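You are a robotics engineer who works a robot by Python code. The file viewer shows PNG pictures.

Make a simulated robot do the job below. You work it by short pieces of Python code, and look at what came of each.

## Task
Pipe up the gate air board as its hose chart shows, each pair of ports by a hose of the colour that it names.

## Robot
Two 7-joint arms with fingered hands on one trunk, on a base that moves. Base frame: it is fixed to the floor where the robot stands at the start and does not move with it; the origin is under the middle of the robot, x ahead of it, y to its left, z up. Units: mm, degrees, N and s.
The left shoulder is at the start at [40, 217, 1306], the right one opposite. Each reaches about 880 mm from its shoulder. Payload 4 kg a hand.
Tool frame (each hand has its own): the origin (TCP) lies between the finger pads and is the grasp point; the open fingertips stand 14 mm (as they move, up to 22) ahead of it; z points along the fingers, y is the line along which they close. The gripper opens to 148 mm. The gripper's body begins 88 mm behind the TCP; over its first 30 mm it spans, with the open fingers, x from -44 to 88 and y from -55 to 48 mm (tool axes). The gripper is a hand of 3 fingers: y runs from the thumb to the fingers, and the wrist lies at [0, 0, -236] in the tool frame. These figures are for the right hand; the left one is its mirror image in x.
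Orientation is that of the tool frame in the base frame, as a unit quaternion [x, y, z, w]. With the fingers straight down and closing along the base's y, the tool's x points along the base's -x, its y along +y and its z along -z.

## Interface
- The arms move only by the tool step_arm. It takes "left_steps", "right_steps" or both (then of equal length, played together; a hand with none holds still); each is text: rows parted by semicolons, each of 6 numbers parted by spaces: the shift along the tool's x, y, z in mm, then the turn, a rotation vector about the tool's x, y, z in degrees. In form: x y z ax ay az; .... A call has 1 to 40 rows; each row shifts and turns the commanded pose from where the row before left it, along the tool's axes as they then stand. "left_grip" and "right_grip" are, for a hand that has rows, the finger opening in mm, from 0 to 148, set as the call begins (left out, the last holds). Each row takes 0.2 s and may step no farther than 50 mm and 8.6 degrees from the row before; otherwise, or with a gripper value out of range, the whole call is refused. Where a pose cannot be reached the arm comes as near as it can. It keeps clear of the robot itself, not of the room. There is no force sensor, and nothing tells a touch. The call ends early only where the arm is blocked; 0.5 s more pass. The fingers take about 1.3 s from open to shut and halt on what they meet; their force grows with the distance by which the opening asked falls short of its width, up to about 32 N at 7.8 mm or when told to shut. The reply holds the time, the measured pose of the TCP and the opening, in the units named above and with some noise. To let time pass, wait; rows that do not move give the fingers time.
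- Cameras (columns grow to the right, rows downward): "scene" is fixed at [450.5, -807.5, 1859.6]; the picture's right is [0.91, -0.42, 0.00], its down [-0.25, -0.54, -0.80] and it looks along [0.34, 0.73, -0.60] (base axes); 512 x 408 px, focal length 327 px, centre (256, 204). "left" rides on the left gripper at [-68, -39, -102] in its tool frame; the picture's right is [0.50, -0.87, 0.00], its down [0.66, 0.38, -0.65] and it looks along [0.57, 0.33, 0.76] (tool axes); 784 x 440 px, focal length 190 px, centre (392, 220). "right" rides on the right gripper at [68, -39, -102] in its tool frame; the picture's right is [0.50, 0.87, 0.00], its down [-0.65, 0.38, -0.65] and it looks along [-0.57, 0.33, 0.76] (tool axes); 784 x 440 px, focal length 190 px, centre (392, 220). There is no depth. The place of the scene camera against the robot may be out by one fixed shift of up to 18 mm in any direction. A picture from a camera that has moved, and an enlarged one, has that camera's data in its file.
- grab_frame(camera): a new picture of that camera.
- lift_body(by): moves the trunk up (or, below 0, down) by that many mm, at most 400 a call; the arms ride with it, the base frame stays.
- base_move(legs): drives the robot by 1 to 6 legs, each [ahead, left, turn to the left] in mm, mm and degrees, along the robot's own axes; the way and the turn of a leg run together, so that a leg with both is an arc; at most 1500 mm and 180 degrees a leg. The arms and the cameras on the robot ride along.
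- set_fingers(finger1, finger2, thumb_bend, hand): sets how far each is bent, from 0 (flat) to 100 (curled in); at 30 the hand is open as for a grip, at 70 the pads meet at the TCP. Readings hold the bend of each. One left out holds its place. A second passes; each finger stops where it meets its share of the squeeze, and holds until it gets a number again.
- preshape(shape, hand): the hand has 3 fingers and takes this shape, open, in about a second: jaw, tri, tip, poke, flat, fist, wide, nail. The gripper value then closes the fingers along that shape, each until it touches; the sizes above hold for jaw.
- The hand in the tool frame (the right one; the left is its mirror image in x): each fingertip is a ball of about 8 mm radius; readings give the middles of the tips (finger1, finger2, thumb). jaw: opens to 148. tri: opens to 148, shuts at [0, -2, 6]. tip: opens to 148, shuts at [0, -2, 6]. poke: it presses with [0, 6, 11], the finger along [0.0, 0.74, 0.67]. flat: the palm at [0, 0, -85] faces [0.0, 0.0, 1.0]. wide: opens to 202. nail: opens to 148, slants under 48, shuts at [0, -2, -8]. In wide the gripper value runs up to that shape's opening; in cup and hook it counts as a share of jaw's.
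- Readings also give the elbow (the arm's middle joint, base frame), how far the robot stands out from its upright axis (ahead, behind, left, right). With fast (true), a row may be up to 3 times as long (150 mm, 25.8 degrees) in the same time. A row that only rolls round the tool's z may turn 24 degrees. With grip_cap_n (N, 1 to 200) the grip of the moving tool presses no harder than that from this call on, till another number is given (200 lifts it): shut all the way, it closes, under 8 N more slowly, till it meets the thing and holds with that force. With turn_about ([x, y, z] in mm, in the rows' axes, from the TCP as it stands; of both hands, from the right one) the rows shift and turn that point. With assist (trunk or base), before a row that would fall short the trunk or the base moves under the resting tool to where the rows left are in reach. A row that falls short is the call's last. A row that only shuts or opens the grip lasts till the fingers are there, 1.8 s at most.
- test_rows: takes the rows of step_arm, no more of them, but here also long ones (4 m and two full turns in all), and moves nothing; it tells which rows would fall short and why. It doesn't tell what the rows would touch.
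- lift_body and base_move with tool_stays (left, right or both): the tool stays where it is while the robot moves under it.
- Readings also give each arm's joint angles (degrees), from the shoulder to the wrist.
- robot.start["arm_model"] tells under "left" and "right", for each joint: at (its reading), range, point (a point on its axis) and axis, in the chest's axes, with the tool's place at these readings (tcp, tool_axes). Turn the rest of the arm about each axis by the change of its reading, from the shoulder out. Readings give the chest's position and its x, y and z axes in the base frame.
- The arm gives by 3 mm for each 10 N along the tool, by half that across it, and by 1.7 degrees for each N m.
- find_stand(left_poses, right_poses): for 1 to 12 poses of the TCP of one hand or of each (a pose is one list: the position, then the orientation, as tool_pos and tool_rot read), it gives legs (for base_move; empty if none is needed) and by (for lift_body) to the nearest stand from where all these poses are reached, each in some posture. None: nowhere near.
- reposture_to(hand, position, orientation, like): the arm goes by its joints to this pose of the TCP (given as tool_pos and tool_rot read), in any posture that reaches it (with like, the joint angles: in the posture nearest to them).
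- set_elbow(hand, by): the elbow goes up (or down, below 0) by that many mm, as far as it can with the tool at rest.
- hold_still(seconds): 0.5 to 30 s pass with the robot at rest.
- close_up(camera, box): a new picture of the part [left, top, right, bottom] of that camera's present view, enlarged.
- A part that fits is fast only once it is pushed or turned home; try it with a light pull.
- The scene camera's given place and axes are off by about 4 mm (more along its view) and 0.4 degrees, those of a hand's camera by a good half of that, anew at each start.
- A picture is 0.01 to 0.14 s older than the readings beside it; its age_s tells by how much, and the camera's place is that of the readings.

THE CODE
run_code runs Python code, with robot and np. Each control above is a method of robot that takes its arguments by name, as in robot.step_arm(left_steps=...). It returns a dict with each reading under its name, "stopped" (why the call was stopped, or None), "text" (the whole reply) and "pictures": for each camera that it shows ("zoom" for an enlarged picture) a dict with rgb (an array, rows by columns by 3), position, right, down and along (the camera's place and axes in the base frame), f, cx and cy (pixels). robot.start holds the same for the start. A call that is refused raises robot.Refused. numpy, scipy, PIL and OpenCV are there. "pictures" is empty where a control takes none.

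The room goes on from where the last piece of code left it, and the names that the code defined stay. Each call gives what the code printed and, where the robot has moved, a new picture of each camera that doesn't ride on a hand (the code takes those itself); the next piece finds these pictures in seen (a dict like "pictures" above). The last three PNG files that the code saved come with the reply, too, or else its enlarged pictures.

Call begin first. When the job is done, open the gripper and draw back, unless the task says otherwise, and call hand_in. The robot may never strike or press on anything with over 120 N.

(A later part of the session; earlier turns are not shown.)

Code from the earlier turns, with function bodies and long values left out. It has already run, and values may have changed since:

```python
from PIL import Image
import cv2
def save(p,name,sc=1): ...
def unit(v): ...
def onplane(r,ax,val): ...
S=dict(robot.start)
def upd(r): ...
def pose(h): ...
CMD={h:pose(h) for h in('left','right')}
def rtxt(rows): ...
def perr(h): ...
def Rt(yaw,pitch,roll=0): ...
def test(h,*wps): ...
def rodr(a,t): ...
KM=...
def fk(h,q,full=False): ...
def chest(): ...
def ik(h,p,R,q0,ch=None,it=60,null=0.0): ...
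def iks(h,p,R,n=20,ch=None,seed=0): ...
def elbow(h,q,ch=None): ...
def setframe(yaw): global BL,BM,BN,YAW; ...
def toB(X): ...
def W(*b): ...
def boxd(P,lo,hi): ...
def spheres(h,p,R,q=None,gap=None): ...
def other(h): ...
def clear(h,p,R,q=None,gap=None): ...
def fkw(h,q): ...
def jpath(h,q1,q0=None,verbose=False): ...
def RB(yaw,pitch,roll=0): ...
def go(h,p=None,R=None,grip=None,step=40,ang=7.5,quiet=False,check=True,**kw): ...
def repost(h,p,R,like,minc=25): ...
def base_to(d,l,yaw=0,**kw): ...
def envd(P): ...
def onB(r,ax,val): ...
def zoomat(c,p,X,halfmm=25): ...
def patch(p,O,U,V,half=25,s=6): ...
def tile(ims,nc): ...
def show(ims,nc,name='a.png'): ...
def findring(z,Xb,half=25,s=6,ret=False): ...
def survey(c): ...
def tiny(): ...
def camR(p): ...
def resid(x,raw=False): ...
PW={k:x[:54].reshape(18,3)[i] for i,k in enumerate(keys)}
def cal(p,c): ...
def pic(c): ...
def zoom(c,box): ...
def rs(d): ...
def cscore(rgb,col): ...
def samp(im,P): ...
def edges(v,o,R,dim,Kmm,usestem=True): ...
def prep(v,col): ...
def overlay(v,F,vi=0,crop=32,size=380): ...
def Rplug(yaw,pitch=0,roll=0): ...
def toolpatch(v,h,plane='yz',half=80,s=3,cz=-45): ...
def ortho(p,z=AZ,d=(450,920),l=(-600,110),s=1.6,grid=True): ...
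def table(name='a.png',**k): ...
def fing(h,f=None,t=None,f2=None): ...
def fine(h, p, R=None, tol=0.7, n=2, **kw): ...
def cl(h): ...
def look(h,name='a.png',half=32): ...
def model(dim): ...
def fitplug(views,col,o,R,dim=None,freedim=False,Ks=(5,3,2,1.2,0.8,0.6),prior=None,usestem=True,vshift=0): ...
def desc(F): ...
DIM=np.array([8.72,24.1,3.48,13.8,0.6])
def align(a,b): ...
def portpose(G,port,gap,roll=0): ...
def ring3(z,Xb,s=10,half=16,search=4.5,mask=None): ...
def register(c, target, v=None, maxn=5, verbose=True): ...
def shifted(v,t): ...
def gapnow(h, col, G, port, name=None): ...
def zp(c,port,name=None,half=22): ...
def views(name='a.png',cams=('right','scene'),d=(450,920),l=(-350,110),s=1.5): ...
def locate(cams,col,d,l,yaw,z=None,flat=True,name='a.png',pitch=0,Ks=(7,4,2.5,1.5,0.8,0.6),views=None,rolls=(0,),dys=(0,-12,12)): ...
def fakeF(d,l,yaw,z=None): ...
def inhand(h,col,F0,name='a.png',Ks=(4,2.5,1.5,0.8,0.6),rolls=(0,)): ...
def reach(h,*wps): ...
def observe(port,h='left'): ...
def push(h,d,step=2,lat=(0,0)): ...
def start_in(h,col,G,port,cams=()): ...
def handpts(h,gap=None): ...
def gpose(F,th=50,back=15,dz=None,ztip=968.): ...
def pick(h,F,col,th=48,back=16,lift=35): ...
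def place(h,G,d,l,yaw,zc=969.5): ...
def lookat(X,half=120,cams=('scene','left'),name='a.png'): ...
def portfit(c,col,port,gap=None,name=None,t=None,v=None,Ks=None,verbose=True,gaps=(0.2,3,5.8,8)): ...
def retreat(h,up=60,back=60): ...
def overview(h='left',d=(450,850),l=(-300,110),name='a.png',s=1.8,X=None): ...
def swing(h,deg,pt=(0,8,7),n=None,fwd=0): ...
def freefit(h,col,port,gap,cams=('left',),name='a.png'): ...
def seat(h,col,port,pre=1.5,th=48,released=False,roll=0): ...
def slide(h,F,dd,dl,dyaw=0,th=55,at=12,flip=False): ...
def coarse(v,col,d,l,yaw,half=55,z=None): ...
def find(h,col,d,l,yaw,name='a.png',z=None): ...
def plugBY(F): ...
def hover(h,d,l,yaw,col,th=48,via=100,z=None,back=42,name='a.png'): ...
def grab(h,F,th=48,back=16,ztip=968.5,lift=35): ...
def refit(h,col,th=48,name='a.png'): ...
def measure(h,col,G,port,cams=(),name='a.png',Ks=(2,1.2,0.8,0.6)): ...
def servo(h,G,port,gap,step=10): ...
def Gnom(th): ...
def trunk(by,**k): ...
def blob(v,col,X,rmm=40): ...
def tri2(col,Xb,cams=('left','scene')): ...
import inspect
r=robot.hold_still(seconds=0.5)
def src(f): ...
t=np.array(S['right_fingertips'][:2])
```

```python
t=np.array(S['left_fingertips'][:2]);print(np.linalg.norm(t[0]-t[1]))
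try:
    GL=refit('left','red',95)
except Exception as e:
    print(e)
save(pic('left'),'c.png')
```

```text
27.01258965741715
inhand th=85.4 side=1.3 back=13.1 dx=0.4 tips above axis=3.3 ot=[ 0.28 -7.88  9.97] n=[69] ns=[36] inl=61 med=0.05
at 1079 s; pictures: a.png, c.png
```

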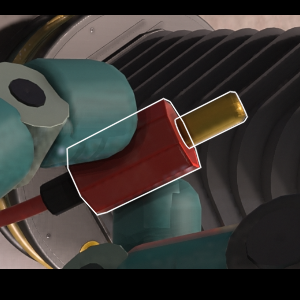

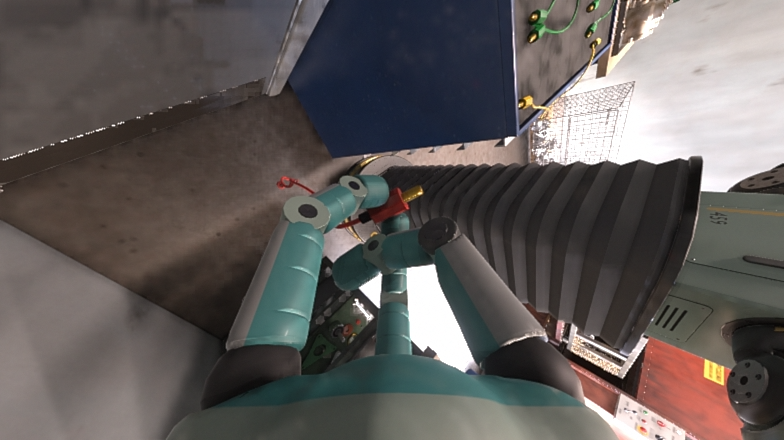

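```python
h='right'
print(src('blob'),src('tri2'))
go(h,W(555,-75,1550),RB(5,24),step=12)
robot.hold_still(seconds=2.0)
go(h,W(555,-75,1490),RB(5,24),step=12)
table('b.png');save(pic('right'),'c.png')
```

```text
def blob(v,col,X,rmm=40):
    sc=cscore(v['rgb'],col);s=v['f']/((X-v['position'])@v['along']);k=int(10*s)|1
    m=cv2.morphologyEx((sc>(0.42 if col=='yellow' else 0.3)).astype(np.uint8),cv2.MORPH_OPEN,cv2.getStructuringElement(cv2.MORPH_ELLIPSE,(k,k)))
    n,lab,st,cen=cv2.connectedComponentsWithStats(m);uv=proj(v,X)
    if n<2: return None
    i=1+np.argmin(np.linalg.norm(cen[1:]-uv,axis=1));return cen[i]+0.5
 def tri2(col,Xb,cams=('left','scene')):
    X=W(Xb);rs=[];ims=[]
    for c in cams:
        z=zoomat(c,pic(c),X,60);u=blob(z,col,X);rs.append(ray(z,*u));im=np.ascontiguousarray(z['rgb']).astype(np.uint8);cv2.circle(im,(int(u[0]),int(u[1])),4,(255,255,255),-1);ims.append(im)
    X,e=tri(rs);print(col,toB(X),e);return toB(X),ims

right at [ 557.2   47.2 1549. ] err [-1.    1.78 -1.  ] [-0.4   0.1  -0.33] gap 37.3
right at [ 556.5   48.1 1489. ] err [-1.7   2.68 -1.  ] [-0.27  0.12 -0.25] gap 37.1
at 1092 s; pictures: scene, b.png, c.png
```

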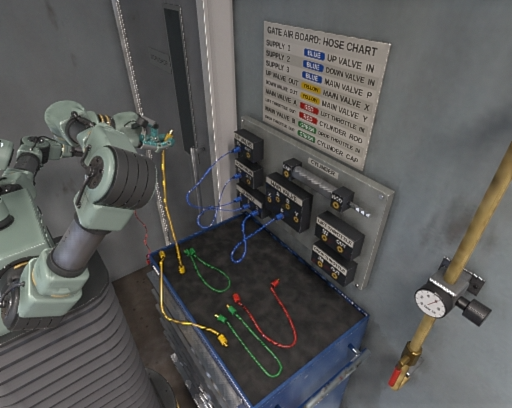

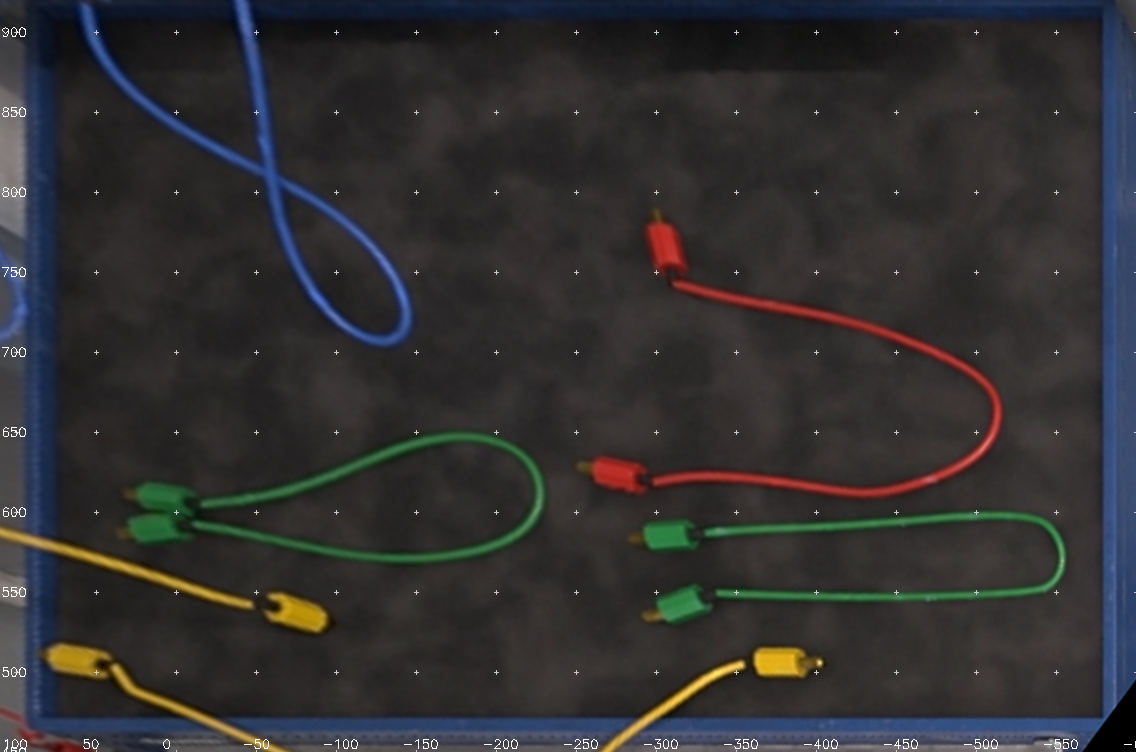

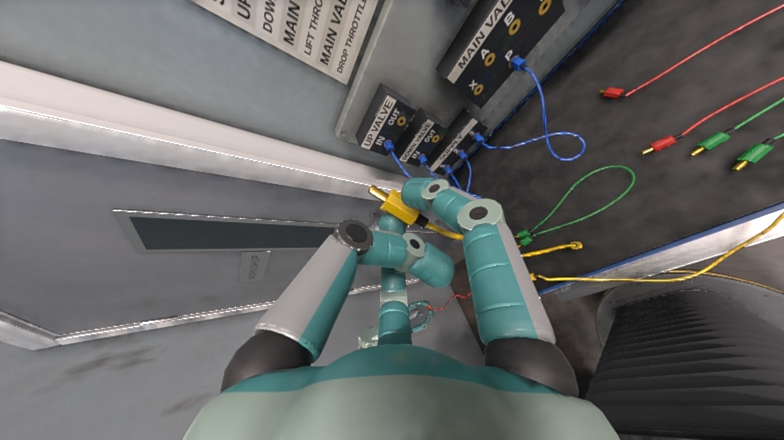

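```python
go(h,W(552,-85,1462),RB(5,24),step=10,quiet=True)
go(h,W(555,-170,1420),RB(5,28),step=14,quiet=True)
go(h,W(570,-260,1330),RB(0,35),step=18)
table('b.png')
```

```text
right at [ 611.  -131.  1330.4] err [-1.41  1.1   0.4 ] [-0.22 -0.16 -0.12] gap 37.2
at 1100 s; pictures: scene, b.png
```

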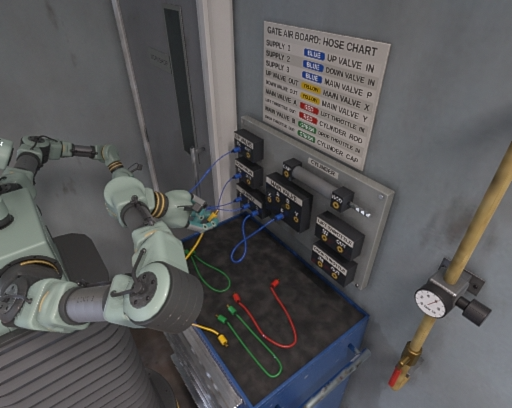

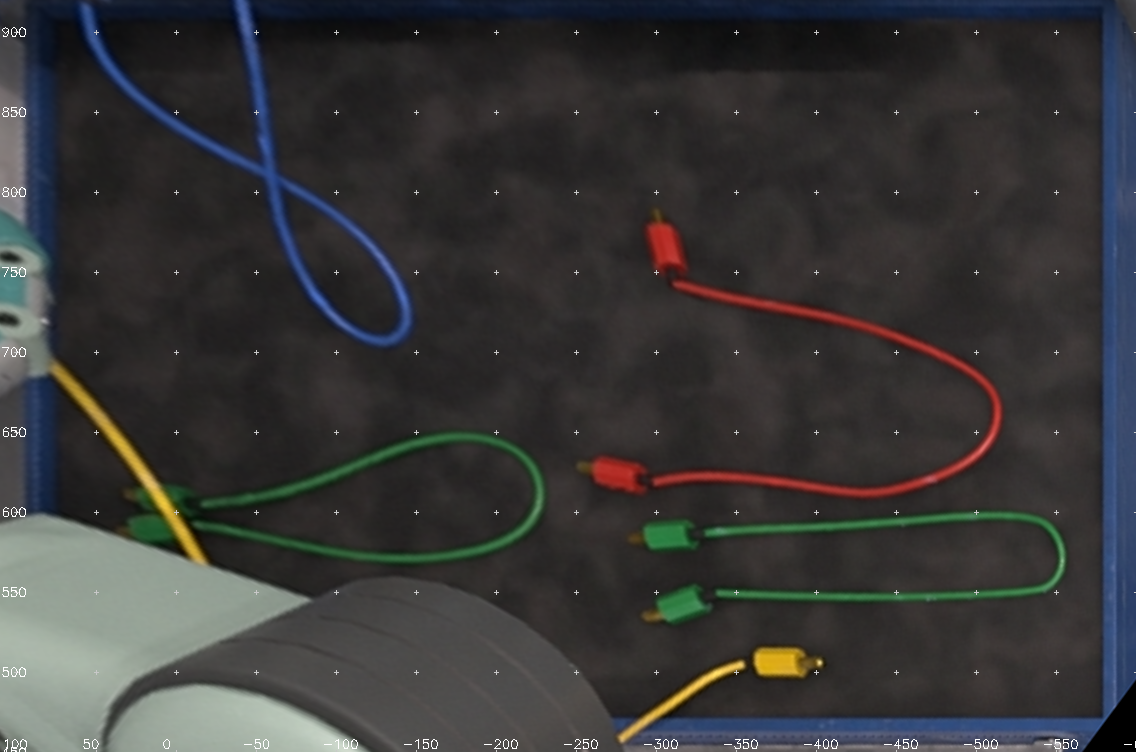

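```python
v=pic('right');save(v,'a.png');overview('right',d=(400,750),l=(-350,100),name='b.png')
print(S['right_joint angles'])
```

```text
[129.6, 53.1, -94.3, 141.6, -142.5, 105.9, 55.9]
at 1101 s; pictures: a.png, b.png
```

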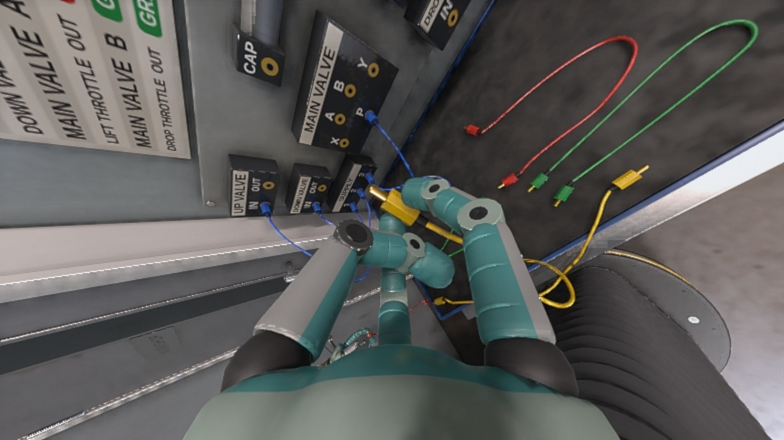

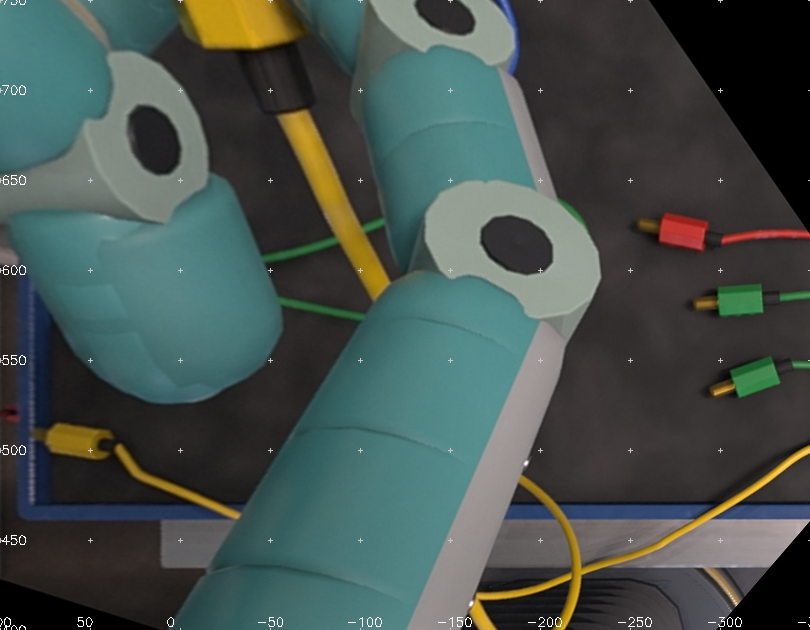

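```python
wps=[(W(660,-350,1210),RB(-15,50)),(W(750,-430,1040),RB(-30,70))]
print(test(h,*wps)[:300])
for p,R in wps: print(clear(h,p,R).round())
for p,R in wps: go(h,p,R,step=20,quiet=True)
G=refit(h,'yellow',68);table('b.png');print(S['right_joint angles'],cl(h))
```

```text
every row is in reach
right fingertips at the last pose, as now bent (base frame): [[817.0, -271.0, 1030.0], [825.0, -245.0, 1031.0], [786.0, -246.0, 1065.0]]
[234. 257. 178. 219. 312. 626.]
[ 65.  88.  81. 122. 185. 773.]
inhand th=71.3 side=-2.8 back=14.1 dx=-0.4 tips above axis=3.3 ot=[-0.5  -6.29 13.91] n=[60] ns=[36] inl=58 med=0.04
[93.9, 45.4, -104.5, 75.9, -126.7, 82.6, 41.4] [ 63.  86.  81. 122. 186. 612.]
at 1107 s; pictures: scene, a.png, b.png
```

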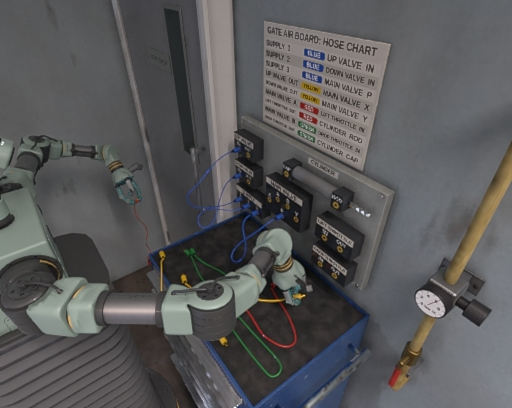

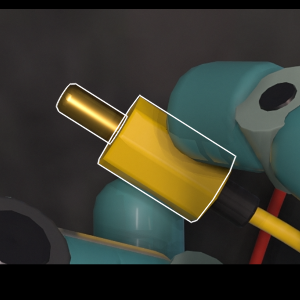

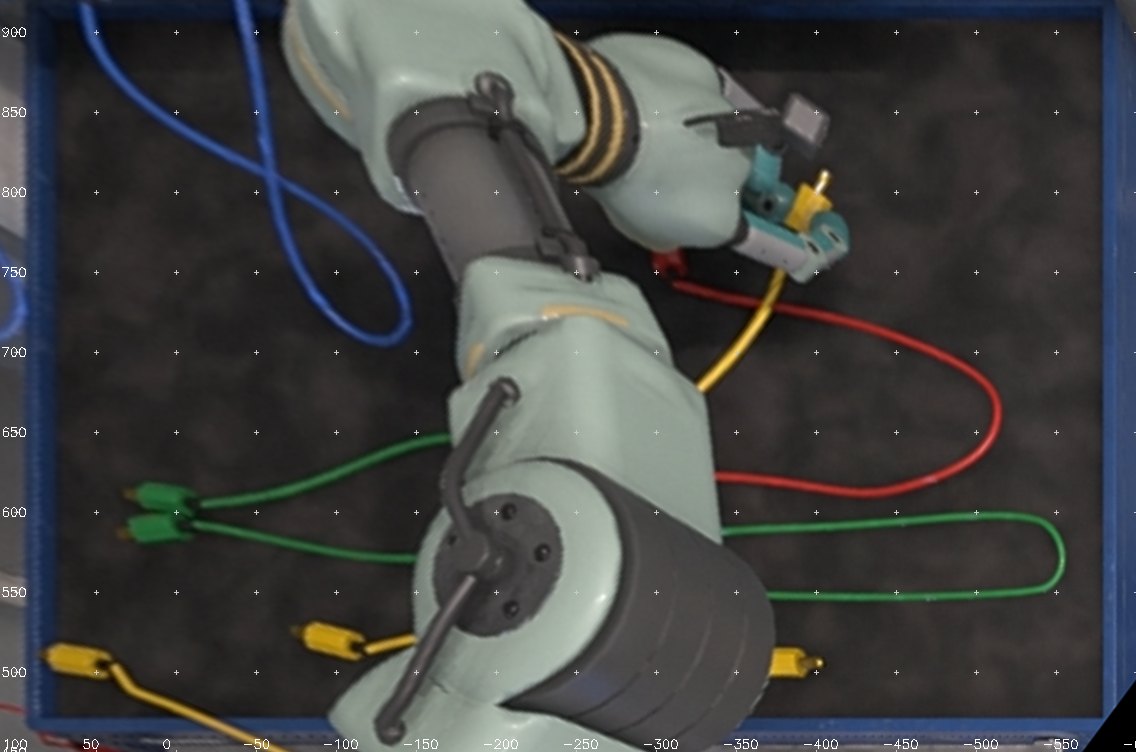

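```python
place(h,G,780,-440,-30)
F=hover(h,780,-440,-30,'yellow',th=42,via=0)
print(plugBY(F));table('b.png')
```

```text
coarse [ 781.8 -444.5  -28.3]
o=[ 779.91 -442.95  965.41] yaw=-27.1 pitch=1.1 roll=-1.7 n=[84] ns=[25] rms=0.07 med=0.04 inl 81
joints [102.4, 42.2, -135.1, 100.2, -163.8, 72.5, 96.5] clear [ 29.  52. 112. 133. 244. 608.]
(np.float64(779.9147609374929), np.float64(-442.947477962715), np.float64(-27.089370882966065))
at 1114 s; pictures: scene, a.png, b.png
```

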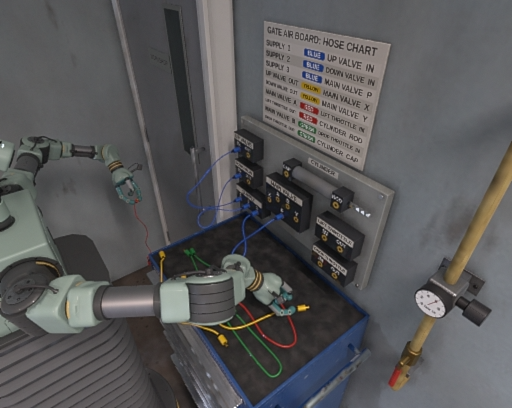

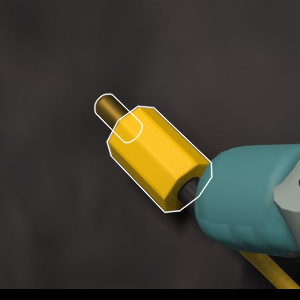

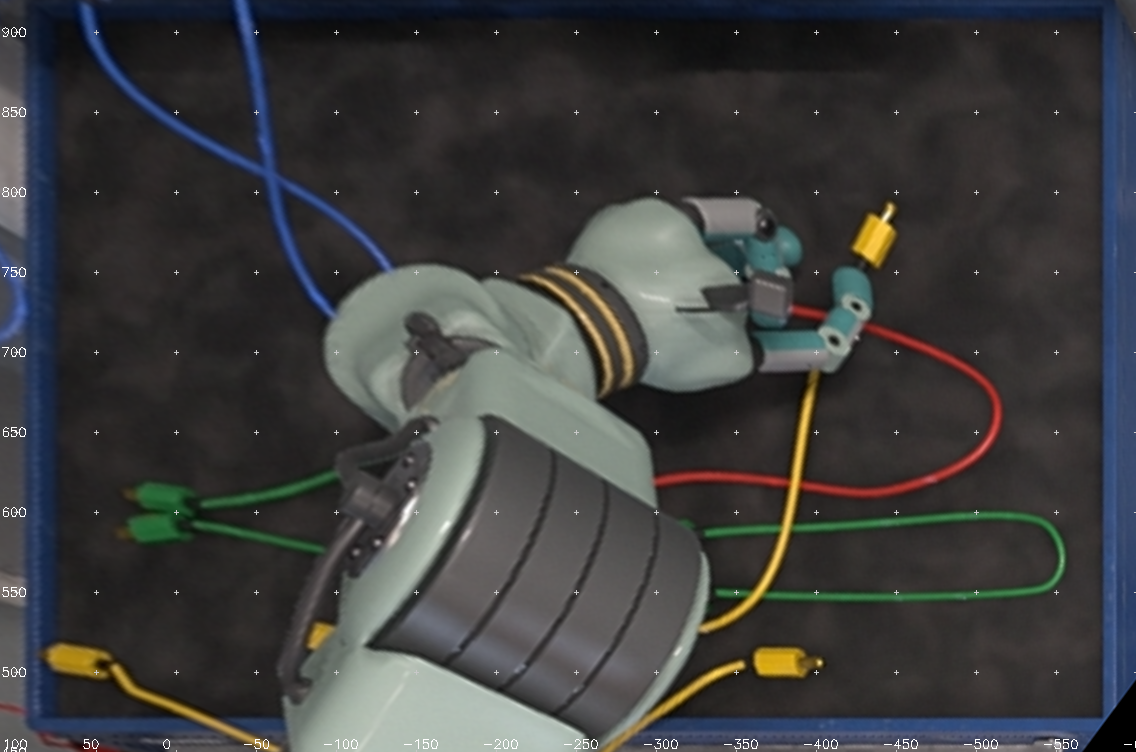

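```python
print(KM['right']['rng'])
p,R=gpose(F,th=45,back=15,ztip=968.5);print(test(h,(p,R))[:200])
G=pick(h,F,'yellow',th=45,back=15)
ROLL=0
p1,R1=portpose(G,'Y',110);p2,R2=portpose(G,'Y',45)
mid=(W(720,-390,1100),RB(-12,46))
print(test(h,mid,(p1,R1),(p2,R2),portpose(G,'Y',0))[:300]);print(clear(h,p2,R2).round())
```

```text
[[ -66.  170.]
 [ -23.  147.]
 [-147.  147.]
 [   2.  144.]
 [-164.  164.]
 [-164.  164.]
 [-172.  172.]]
every row is in reach
right fingertips at the last pose, as now bent (base frame): [[834.0, -282.0, 968.0], [845.0, -240.0, 968.0], [798.0, -250.0, 987.0]]
at grasp [-0.74  1.55  0.53] tips z [np.float64(969.5), np.float64(968.4)] pinch width 25.8 [0.85 1.8  7.  ]
inhand th=43.4 side=10.3 back=16.3 dx=-0.6 tips above axis=4.9 ot=[ 3.19 -5.46 22.21] n=[55] ns=[23] inl=45 med=0.06
inhand th=44.2 side=10.8 back=16.2 dx=-0.6 tips above axis=4.9 ot=[ 3.32 -5.55 22.1 ] n=[60] ns=[30] inl=53 med=0.07
every row is in reach
right fingertips at the last pose, as now bent (base frame): [[881.0, -123.0, 1205.0], [873.0, -98.0, 1211.0], [830.0, -130.0, 1220.0]]
[239. 262.  51.  91. 290. 691.]
at 1122 s; pictures: scene, a.png
```

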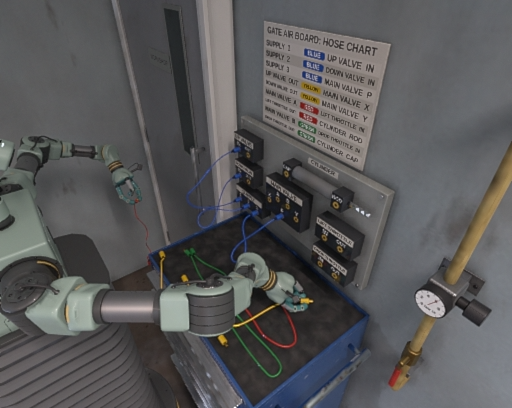

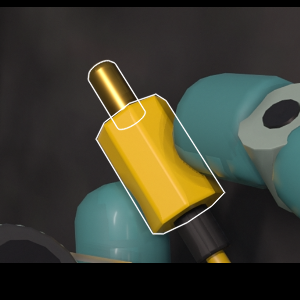

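```python
go(h,*mid,step=25,quiet=True);go(h,p1,R1,step=25,quiet=True)
G=inhand(h,'yellow',G,rolls=(0,-12,12));t=np.array(S[h+'_fingertips'][:2]);print(np.linalg.norm(t[0]-t[1]))
go(h,*portpose(G,'Y',45),step=20,quiet=True);G=measure(h,'yellow',G,'Y');print(S[h+'_joint angles'],cl(h));table('b.png')
```

```text
inhand th=46.5 side=11.0 back=17.8 dx=0.9 tips above axis=3.1 ot=[ 5.3  -7.22 21.17] n=[62] ns=[31] inl=56 med=0.07
26.676019193275447
tip-port [-31.21   3.04  -1.33] (own [-31.21   3.04  -1.33]) yaw -0.6 up 0.8 th 47.1 n [62] ns [32] med 0.06 t [ 0.2 -0.4 -0.5]
[120.0, 43.4, -121.2, 94.0, -114.7, 52.6, 34.3] [235. 258.  52.  93. 294. 610.]
at 1130 s; pictures: scene, a.png, b.png
```

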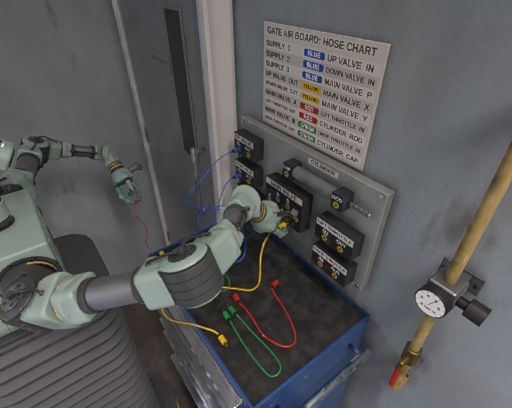

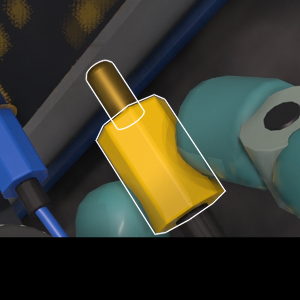

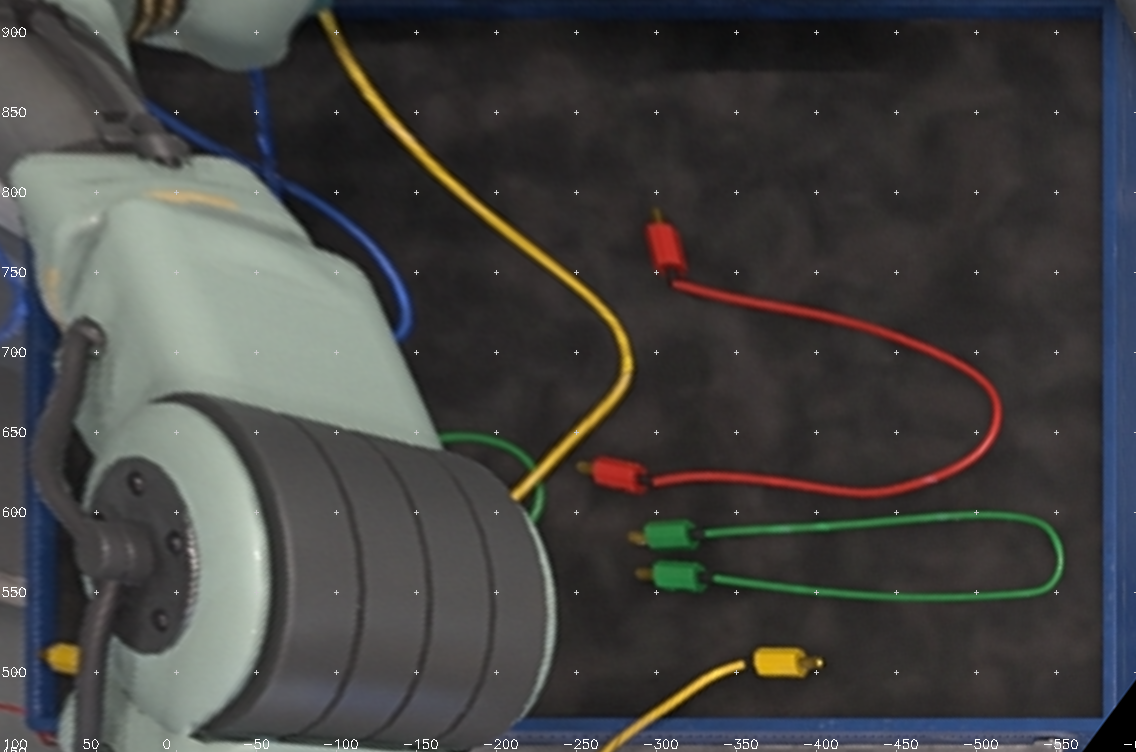

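```python
G=start_in(h,'yellow',G,'Y')
```

```text
tip-port [-6.92 -1.06  1.66] (own [-6.92 -1.06  1.66]) yaw -0.6 up 2.1 th 49.2 n [56] ns [28] med 0.04 t [ 0.3 -0.8  1.2]
tip-port [-4.31 -5.69  8.54] (own [-4.31 -5.69  8.54]) yaw -7.1 up 12.7 th 60.5 n [53] ns [26] med 0.12 t [ 0.8 -0.6 -0. ]
tip-port [-3.82 -1.44  1.47] (own [-3.82 -1.44  1.47]) yaw -7.4 up 13.3 th 61.4 n [56] ns [29] med 0.14 t [0.1 0.8 0.4]
tip-port [-2.93  0.16  0.11] (own [-2.93  0.16  0.11]) yaw -7.6 up 13.4 th 61.3 n [57] ns [30] med 0.09 t [ 0.9  0.1 -0.3]
push 7.9 err [-3.6  2.4 -1.6]; push 5.5 err [-2.4  1.9 -2. ];
at 1139 s; pictures: scene, a.png
```

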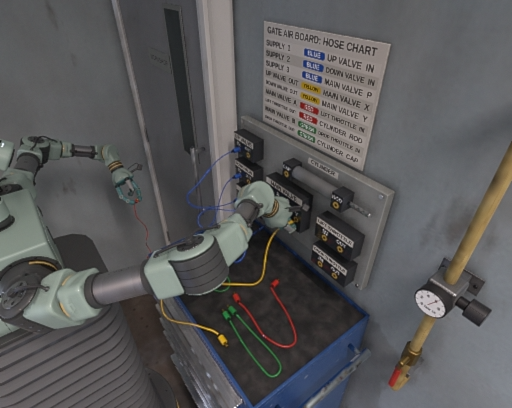

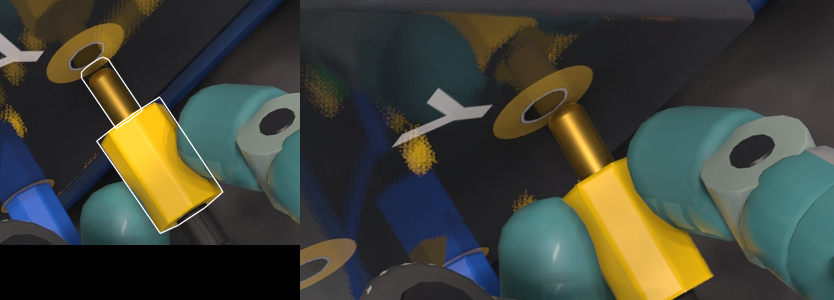

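```python
go(h,CMD[h][0]-22*BN,step=8,quiet=True)
t=np.array(S[h+'_fingertips'][:2]);print(np.linalg.norm(t[0]-t[1]),t)
tm=t.mean(0);res=[]
for th_,bk,sd in [(48,6,8),(48,10,10),(40,6,0),(55,6,0)]:
    a=np.array([np.sin(np.radians(sd)),-np.sin(np.radians(th_)),np.cos(np.radians(th_))]);a=unit(a);y=unit(np.array([-1,0,0.])+a*a[0]);n=np.cross(a,y)
    try: res.append(inhand(h,'yellow',dict(ot=tm+bk*a-3*n,Rt=np.column_stack([a,y,n])),rolls=(0,-15,15),name=None))
    except RuntimeError as e: print(e)
show([r_['im'] for r_ in res],4)
```

```text
24.390366950909122 [[12.2  9.3  8. ]
 [-7.  -4.7  2.5]]
inhand th=53.0 side=15.1 back=6.0 dx=2.4 tips above axis=-2.1 ot=[ 6.56 -3.1   6.62] n=[23] ns=[11] inl=13 med=0.13
inhand th=49.0 side=20.7 back=7.5 dx=1.6 tips above axis=3.0 ot=[ 6.83 -0.4  11.91] n=[55] ns=[34] inl=46 med=0.06
inhand th=47.7 side=20.1 back=8.3 dx=1.5 tips above axis=3.1 ot=[ 6.97 -0.83 12.51] n=[54] ns=[34] inl=49 med=0.04
no in-hand fit
at 1150 s; pictures: scene, a.png
```

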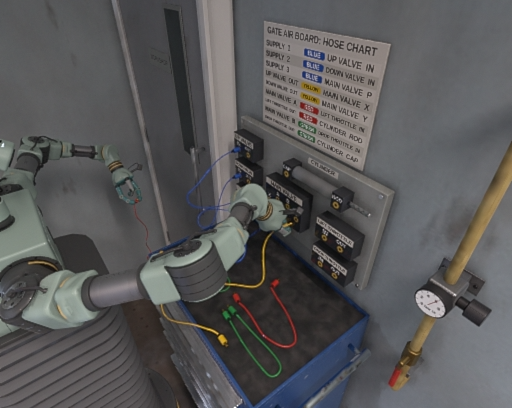

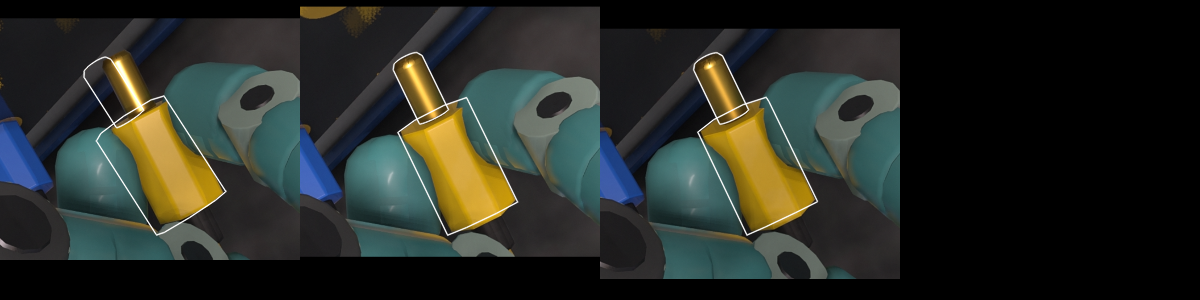

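```python
G=res[2]
def tipnow(h,G,port):
    p,R=pose(h);t=register(h,port,verbose=False)[0];o=p+R@G['ot']+t;a=R@G['Rt'][:,0]
    return toB(o+DIM[3]*a-PW[port]),t
def start_in2(h,col,G,port,gapfit=26):
    servo(h,G,port,gapfit);G=measure(h,col,G,port,name=None)
    servo(h,G,port,gapfit);G1=measure(h,col,G,port,name=None);im=G1['im']
    if np.linalg.norm(G1['ot']-G['ot'])>1.5 or G1['ns'][0]<22:
        show([G['im'],im],2);raise RuntimeError('fit unsteady')
    G=G1;tip=G['tip']
    for i in range(3):
        go(h,CMD[h][0]+W((-3-tip[0]),-tip[1]*0.9,-tip[2]*0.9),quiet=True,check=False,step=6);tip,t=tipnow(h,G,port);print('tip',tip.round(1))
        if np.abs(tip[1:]).max()<0.7: break
    z0=zp(h,port,half=22);e0=toB(perr(h)[0])
    e=push(h,-tip[0]+4,lat=(-tip[1]*0.6,-tip[2]*0.6))
    if e[0]-e0[0]>-1.8: e=push(h,4.5)
    else: print('resists')
    print();z=zp(h,port,half=22)
    Image.fromarray(np.hstack([im,cv2.resize(z0['rgb'],(534,300)),cv2.resize(z['rgb'],(534,300))])).save('a.png')
    return G
G2=inhand(h,'yellow',G,Ks=(1.5,0.8,0.6));t=np.array(S[h+'_fingertips'][:2]);print(np.linalg.norm(t[0]-t[1]),t)
p,R=portpose(G2,'Y',30);print(test(h,(p,R),portpose(G2,'Y',6))[:250],clear(h,*portpose(G2,'Y',6)).round())
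```

```text
inhand th=44.5 side=21.5 back=9.1 dx=1.1 tips above axis=3.6 ot=[ 7.02 -0.58 13.76] n=[54] ns=[34] inl=47 med=0.04
24.390366950909122 [[12.2  9.3  8. ]
 [-7.  -4.7  2.5]]
every row is in reach
right fingertips at the last pose, as now bent (base frame): [[879.0, -118.0, 1199.0], [875.0, -100.0, 1214.0], [835.0, -134.0, 1219.0]] [234. 257.   5.  46. 285. 722.]
at 1154 s; pictures: scene, a.png
```

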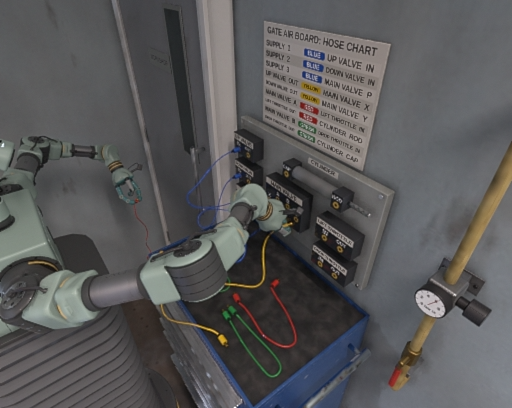

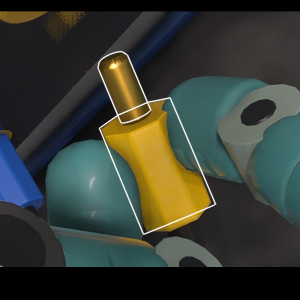

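```python
R=CMD[h][1]
go(h,W(770,-340,1120),R,step=25,quiet=True);go(h,W(772,-400,1010),R,step=25,quiet=True)
t=np.array(S[h+'_fingertips'][:2]);print(np.linalg.norm(t[0]-t[1]),t)
save(pic(h),'c.png')
try: G2=inhand(h,'yellow',G2,Ks=(3,1.5,0.8,0.6),rolls=(0,-15,15))
except RuntimeError as e: print(e)
table('b.png')
```

```text
23.64571842850202 [[10.9 10.1  7.4]
 [-6.5 -4.9  1.8]]
inhand th=45.4 side=24.3 back=11.7 dx=1.0 tips above axis=2.8 ot=[ 8.04 -2.47 13.97] n=[56] ns=[34] inl=51 med=0.04
at 1165 s; pictures: scene, c.png, a.png, b.png
```

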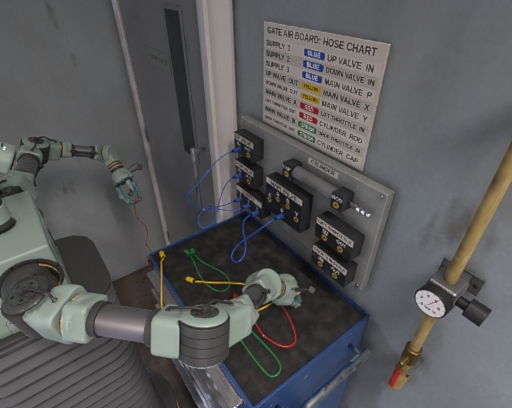

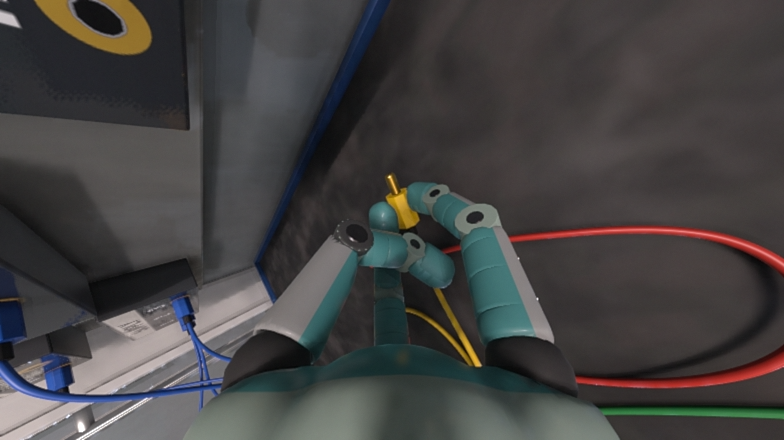

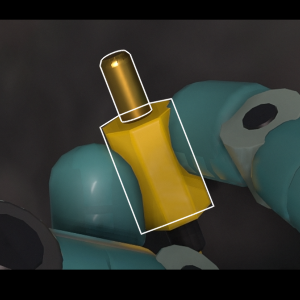

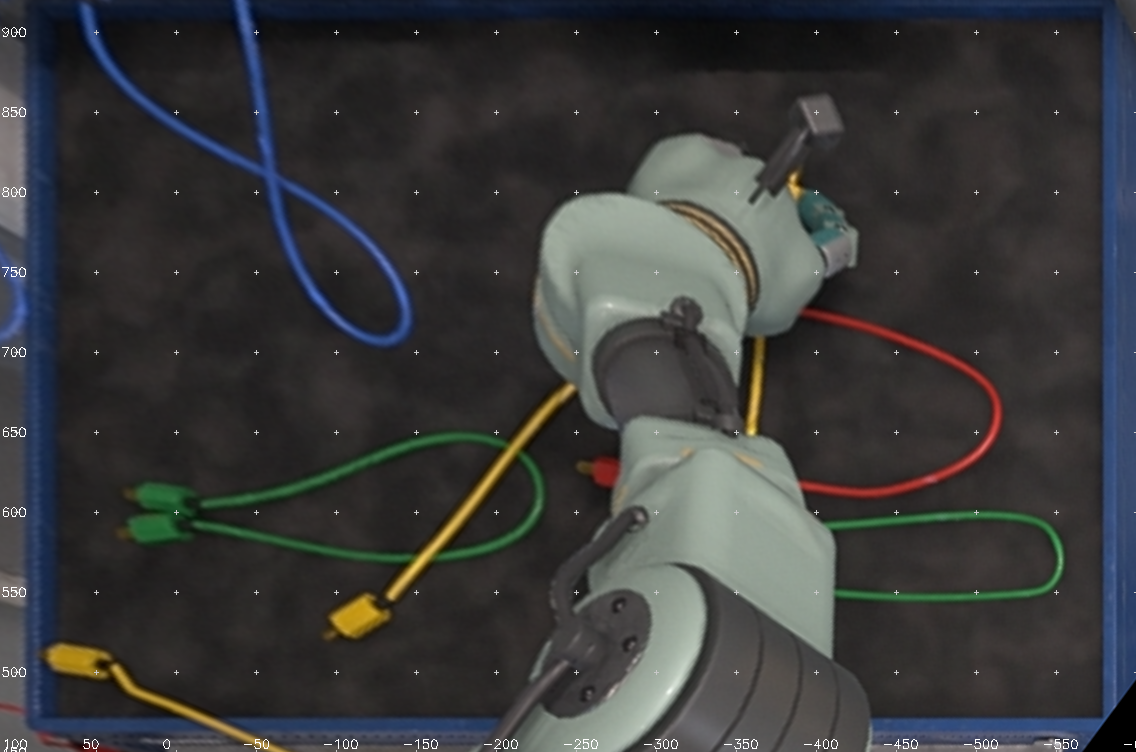

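```python
R=RB(-5,45);p=W(778,-420,0);p[2]=970-(R@[0,10,7])[2]
go(h,p+[0,0,15],R,step=12,quiet=True);go(h,p,R,step=6,quiet=True)
upd(robot.set_fingers(hand=h,finger1=61,finger2=61));go(h,p+[0,0,50],step=12,quiet=True)
save(pic(h),'c.png');go(h,W(700,-450,1150),RB(10,50),quiet=True);table('b.png');save(pic(h),'a.png')
```

```text
at 1177 s; pictures: scene, c.png, b.png, a.png
```

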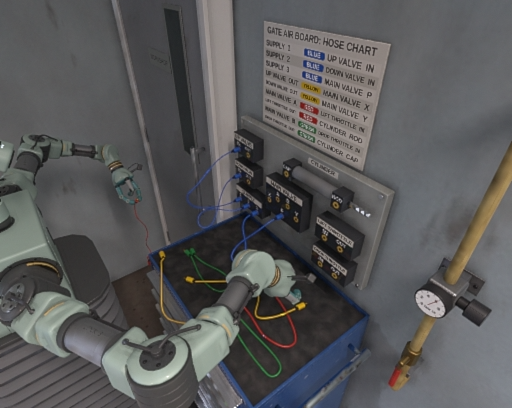

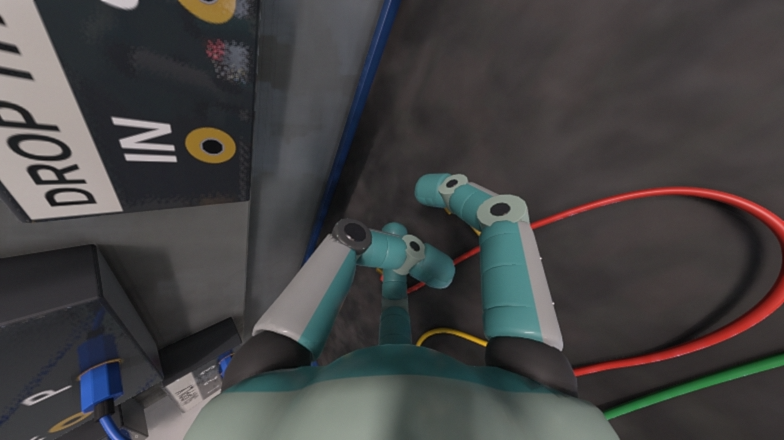

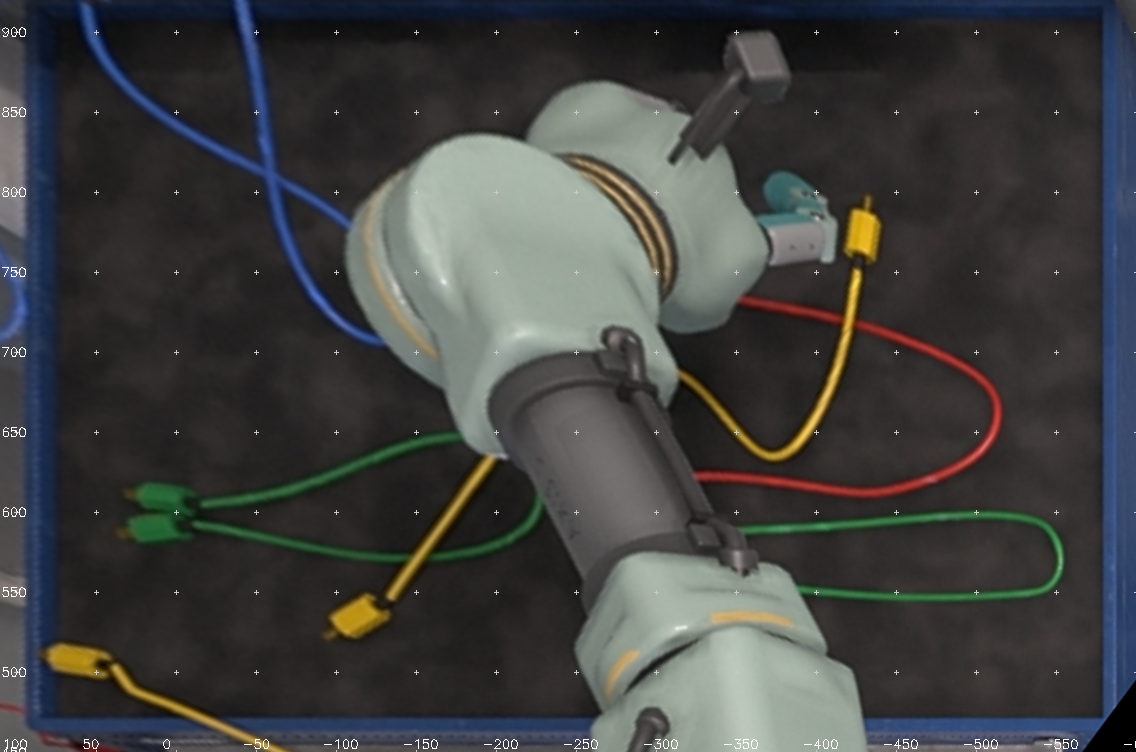

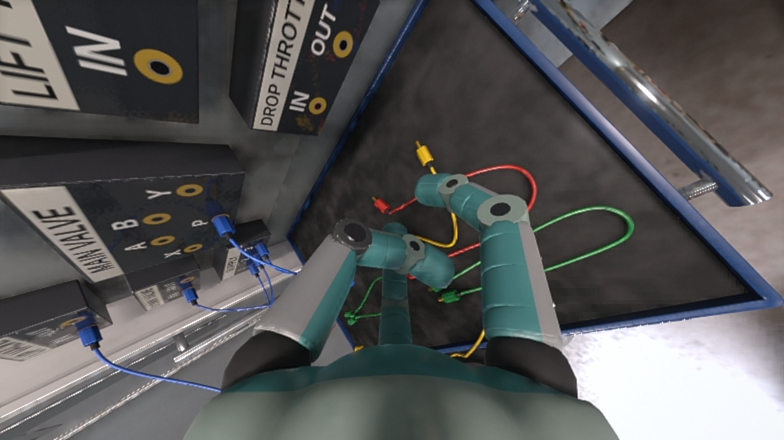

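```python
F=hover(h,786,-431,-8,'yellow',th=45,via=60)
assert F['rms']<0.15
G=pick(h,F,'yellow',th=45,back=15);print(S[h+'_joint angles'],S[h+'_fingertips'])
```

```text
coarse [ 786.1 -432.3   -9.9]
o=[ 783.19 -431.76  966.23] yaw=-7.4 pitch=2.7 roll=1.1 n=[80] ns=[27] rms=0.06 med=0.03 inl 78
joints [95.3, 56.5, -119.5, 99.6, -155.9, 52.6, 68.1] clear [ 30.  53. 108. 138. 201. 634.]
at grasp [ 0.56 -0.67 -0.77] tips z [np.float64(968.4), np.float64(967.5)] pinch width 26.6 [3.15 1.7  5.8 ]
inhand th=44.2 side=-0.2 back=14.3 dx=1.0 tips above axis=3.9 ot=[ 3.76 -3.68 19.93] n=[59] ns=[28] inl=53 med=0.06
[95.1, 53.6, -120.3, 92.7, -151.7, 47.6, 66.6] [[15.8, 5.7, 8.4], [-10.2, 1.2, 5.5], [-0.2, 29.6, -37.8]]
at 1187 s; pictures: scene, a.png
```

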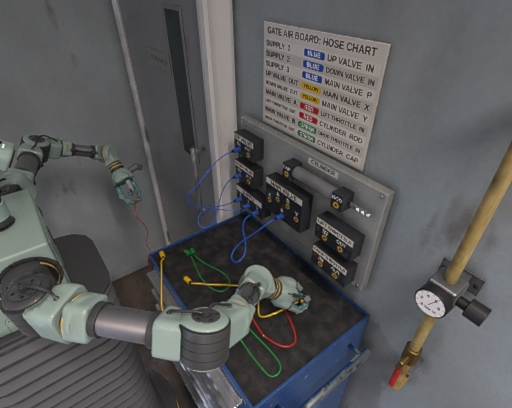

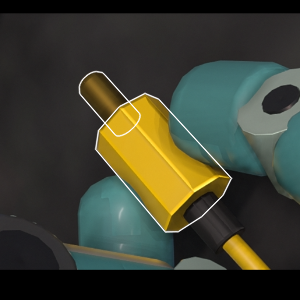

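```python
go(h,W(730,-380,1110),RB(-5,45),step=25,quiet=True);go(h,*portpose(G,'Y',90),step=25,quiet=True)
G=inhand(h,'yellow',G,rolls=(0,-12,12));t=np.array(S[h+'_fingertips'][:2]);print(np.linalg.norm(t[0]-t[1]),t)
go(h,*portpose(G,'Y',45),step=20,quiet=True);G=measure(h,'yellow',G,'Y')
G=start_in2(h,'yellow',G,'Y')
```

```text
inhand th=44.9 side=-0.4 back=14.8 dx=0.4 tips above axis=1.4 ot=[ 3.06 -6.   18.44] n=[58] ns=[28] inl=56 med=0.06
26.54543275217038 [[ 15.8   5.7   8.4]
 [-10.2   1.2   5.5]]
tip-port [-31.06   2.6   -1.63] (own [-31.06   2.6   -1.63]) yaw 0.0 up 0.9 th 45.5 n [51] ns [21] med 0.08 t [0.6 1.1 0.5]
tip-port [-12.65  -0.53   0.61] (own [-12.65  -0.53   0.61]) yaw -1.5 up 0.8 th 46.2 n [47] ns [17] med 0.07 t [-0.4  1.7  0.2]
tip-port [-12.31  -1.45   0.45] (own [-12.31  -1.45   0.45]) yaw -0.4 up 0.5 th 46.9 n [46] ns [16] med 0.07 t [1.3 0.6 0.2]
Traceback (most recent call last):
  File "code166", line 4, in <module>
    G=start_in2(h,'yellow',G,'Y')
  File "code162", line 9, in start_in2
    show([G['im'],im],2);raise RuntimeError('fit unsteady')
                         ^^^^^^^^^^^^^^^^^^^^^^^^^^^^^^^^^^
RuntimeError: fit unsteady
at 1198 s; pictures: scene, a.png
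```

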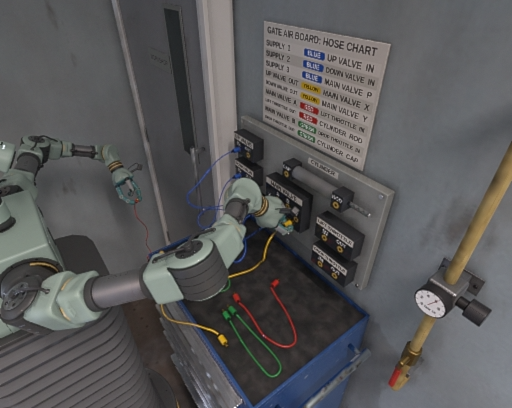

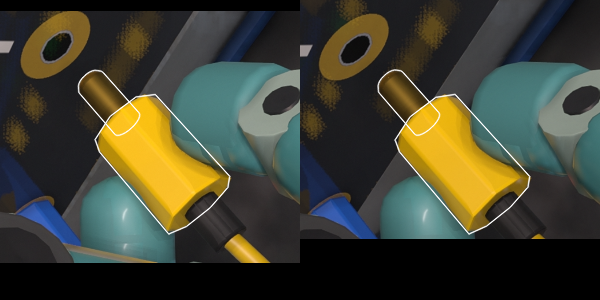

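```python
def start_in2(h,col,G,port,gapfit=26,nsmin=13):
    servo(h,G,port,gapfit);G1=measure(h,col,G,port,name=None);im=G1['im']
    if np.linalg.norm(G1['ot']-G['ot'])>2 or G1['ns'][0]<nsmin:
        G=G1;G1=measure(h,col,G,port,name=None);im=G1['im']
        if np.linalg.norm(G1['ot']-G['ot'])>1.2 or G1['ns'][0]<nsmin:
            show([G['im'],im],2);raise RuntimeError('fit unsteady')
    G=G1;tip=G['tip']
    for i in range(3):
        go(h,CMD[h][0]+W((-3-tip[0]),-tip[1]*0.9,-tip[2]*0.9),quiet=True,check=False,step=6);tip,t=tipnow(h,G,port);print('tip',tip.round(1))
        if np.abs(tip[1:]).max()<0.7: break
    z0=zp(h,port,half=22);e0=toB(perr(h)[0])
    e=push(h,-tip[0]+4,lat=(-tip[1]*0.6,-tip[2]*0.6))
    if e[0]-e0[0]>-1.8: e=push(h,4.5)
    else: print('resists')
    print();z=zp(h,port,half=22)
    Image.fromarray(np.hstack([im,cv2.resize(z0['rgb'],(534,300)),cv2.resize(z['rgb'],(534,300))])).save('a.png')
    return G
G=start_in2(h,'yellow',G,'Y')
```

```text
tip-port [-12.28  -1.28   1.53] (own [-12.28  -1.28   1.53]) yaw -0.6 up 0.7 th 46.2 n [49] ns [18] med 0.07 t [0.5 0.5 1.3]
tip [-3.8  2.2 -0.8]
tip [-1.8 -2.2  0.3]
tip [-2.7  1.8  1.7]
push 6.7 err [-1.5  1.1  0.1]; push 4.5 err [-3.4  0.9 -0.7];
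at 1206 s; pictures: scene, a.png
```

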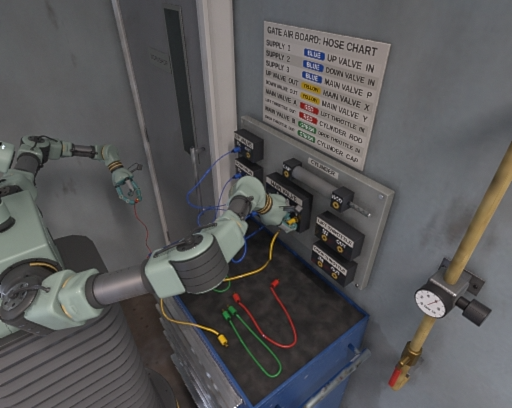

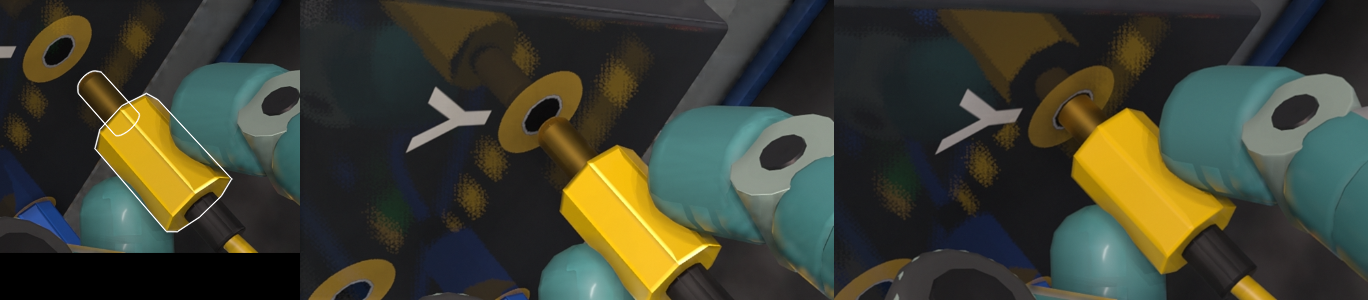

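```python
F=seat(h,'yellow','Y',pre=1.5,th=48)
```

```text
push 1.5 err [-2.1  0.7  0.1]; Y right front-port [-7.   -0.03 -0.77] yaw/up [0.09 5.06] n [54] inl 53 t [ 0.68 -0.43  1.16]
push 10.0 err [-4.7 -0.1 -0. ]; gap -1.2 (38) | push 1.5 err [-6.   0.6 -0.4]; 
Y right front-port [-4.15  0.24 -0.01] yaw/up [-0.38  0.04] n [46] inl 45 t [1.26 1.29 0.69]
Y NOT SEATED
at 1218 s; pictures: scene, a.png
```

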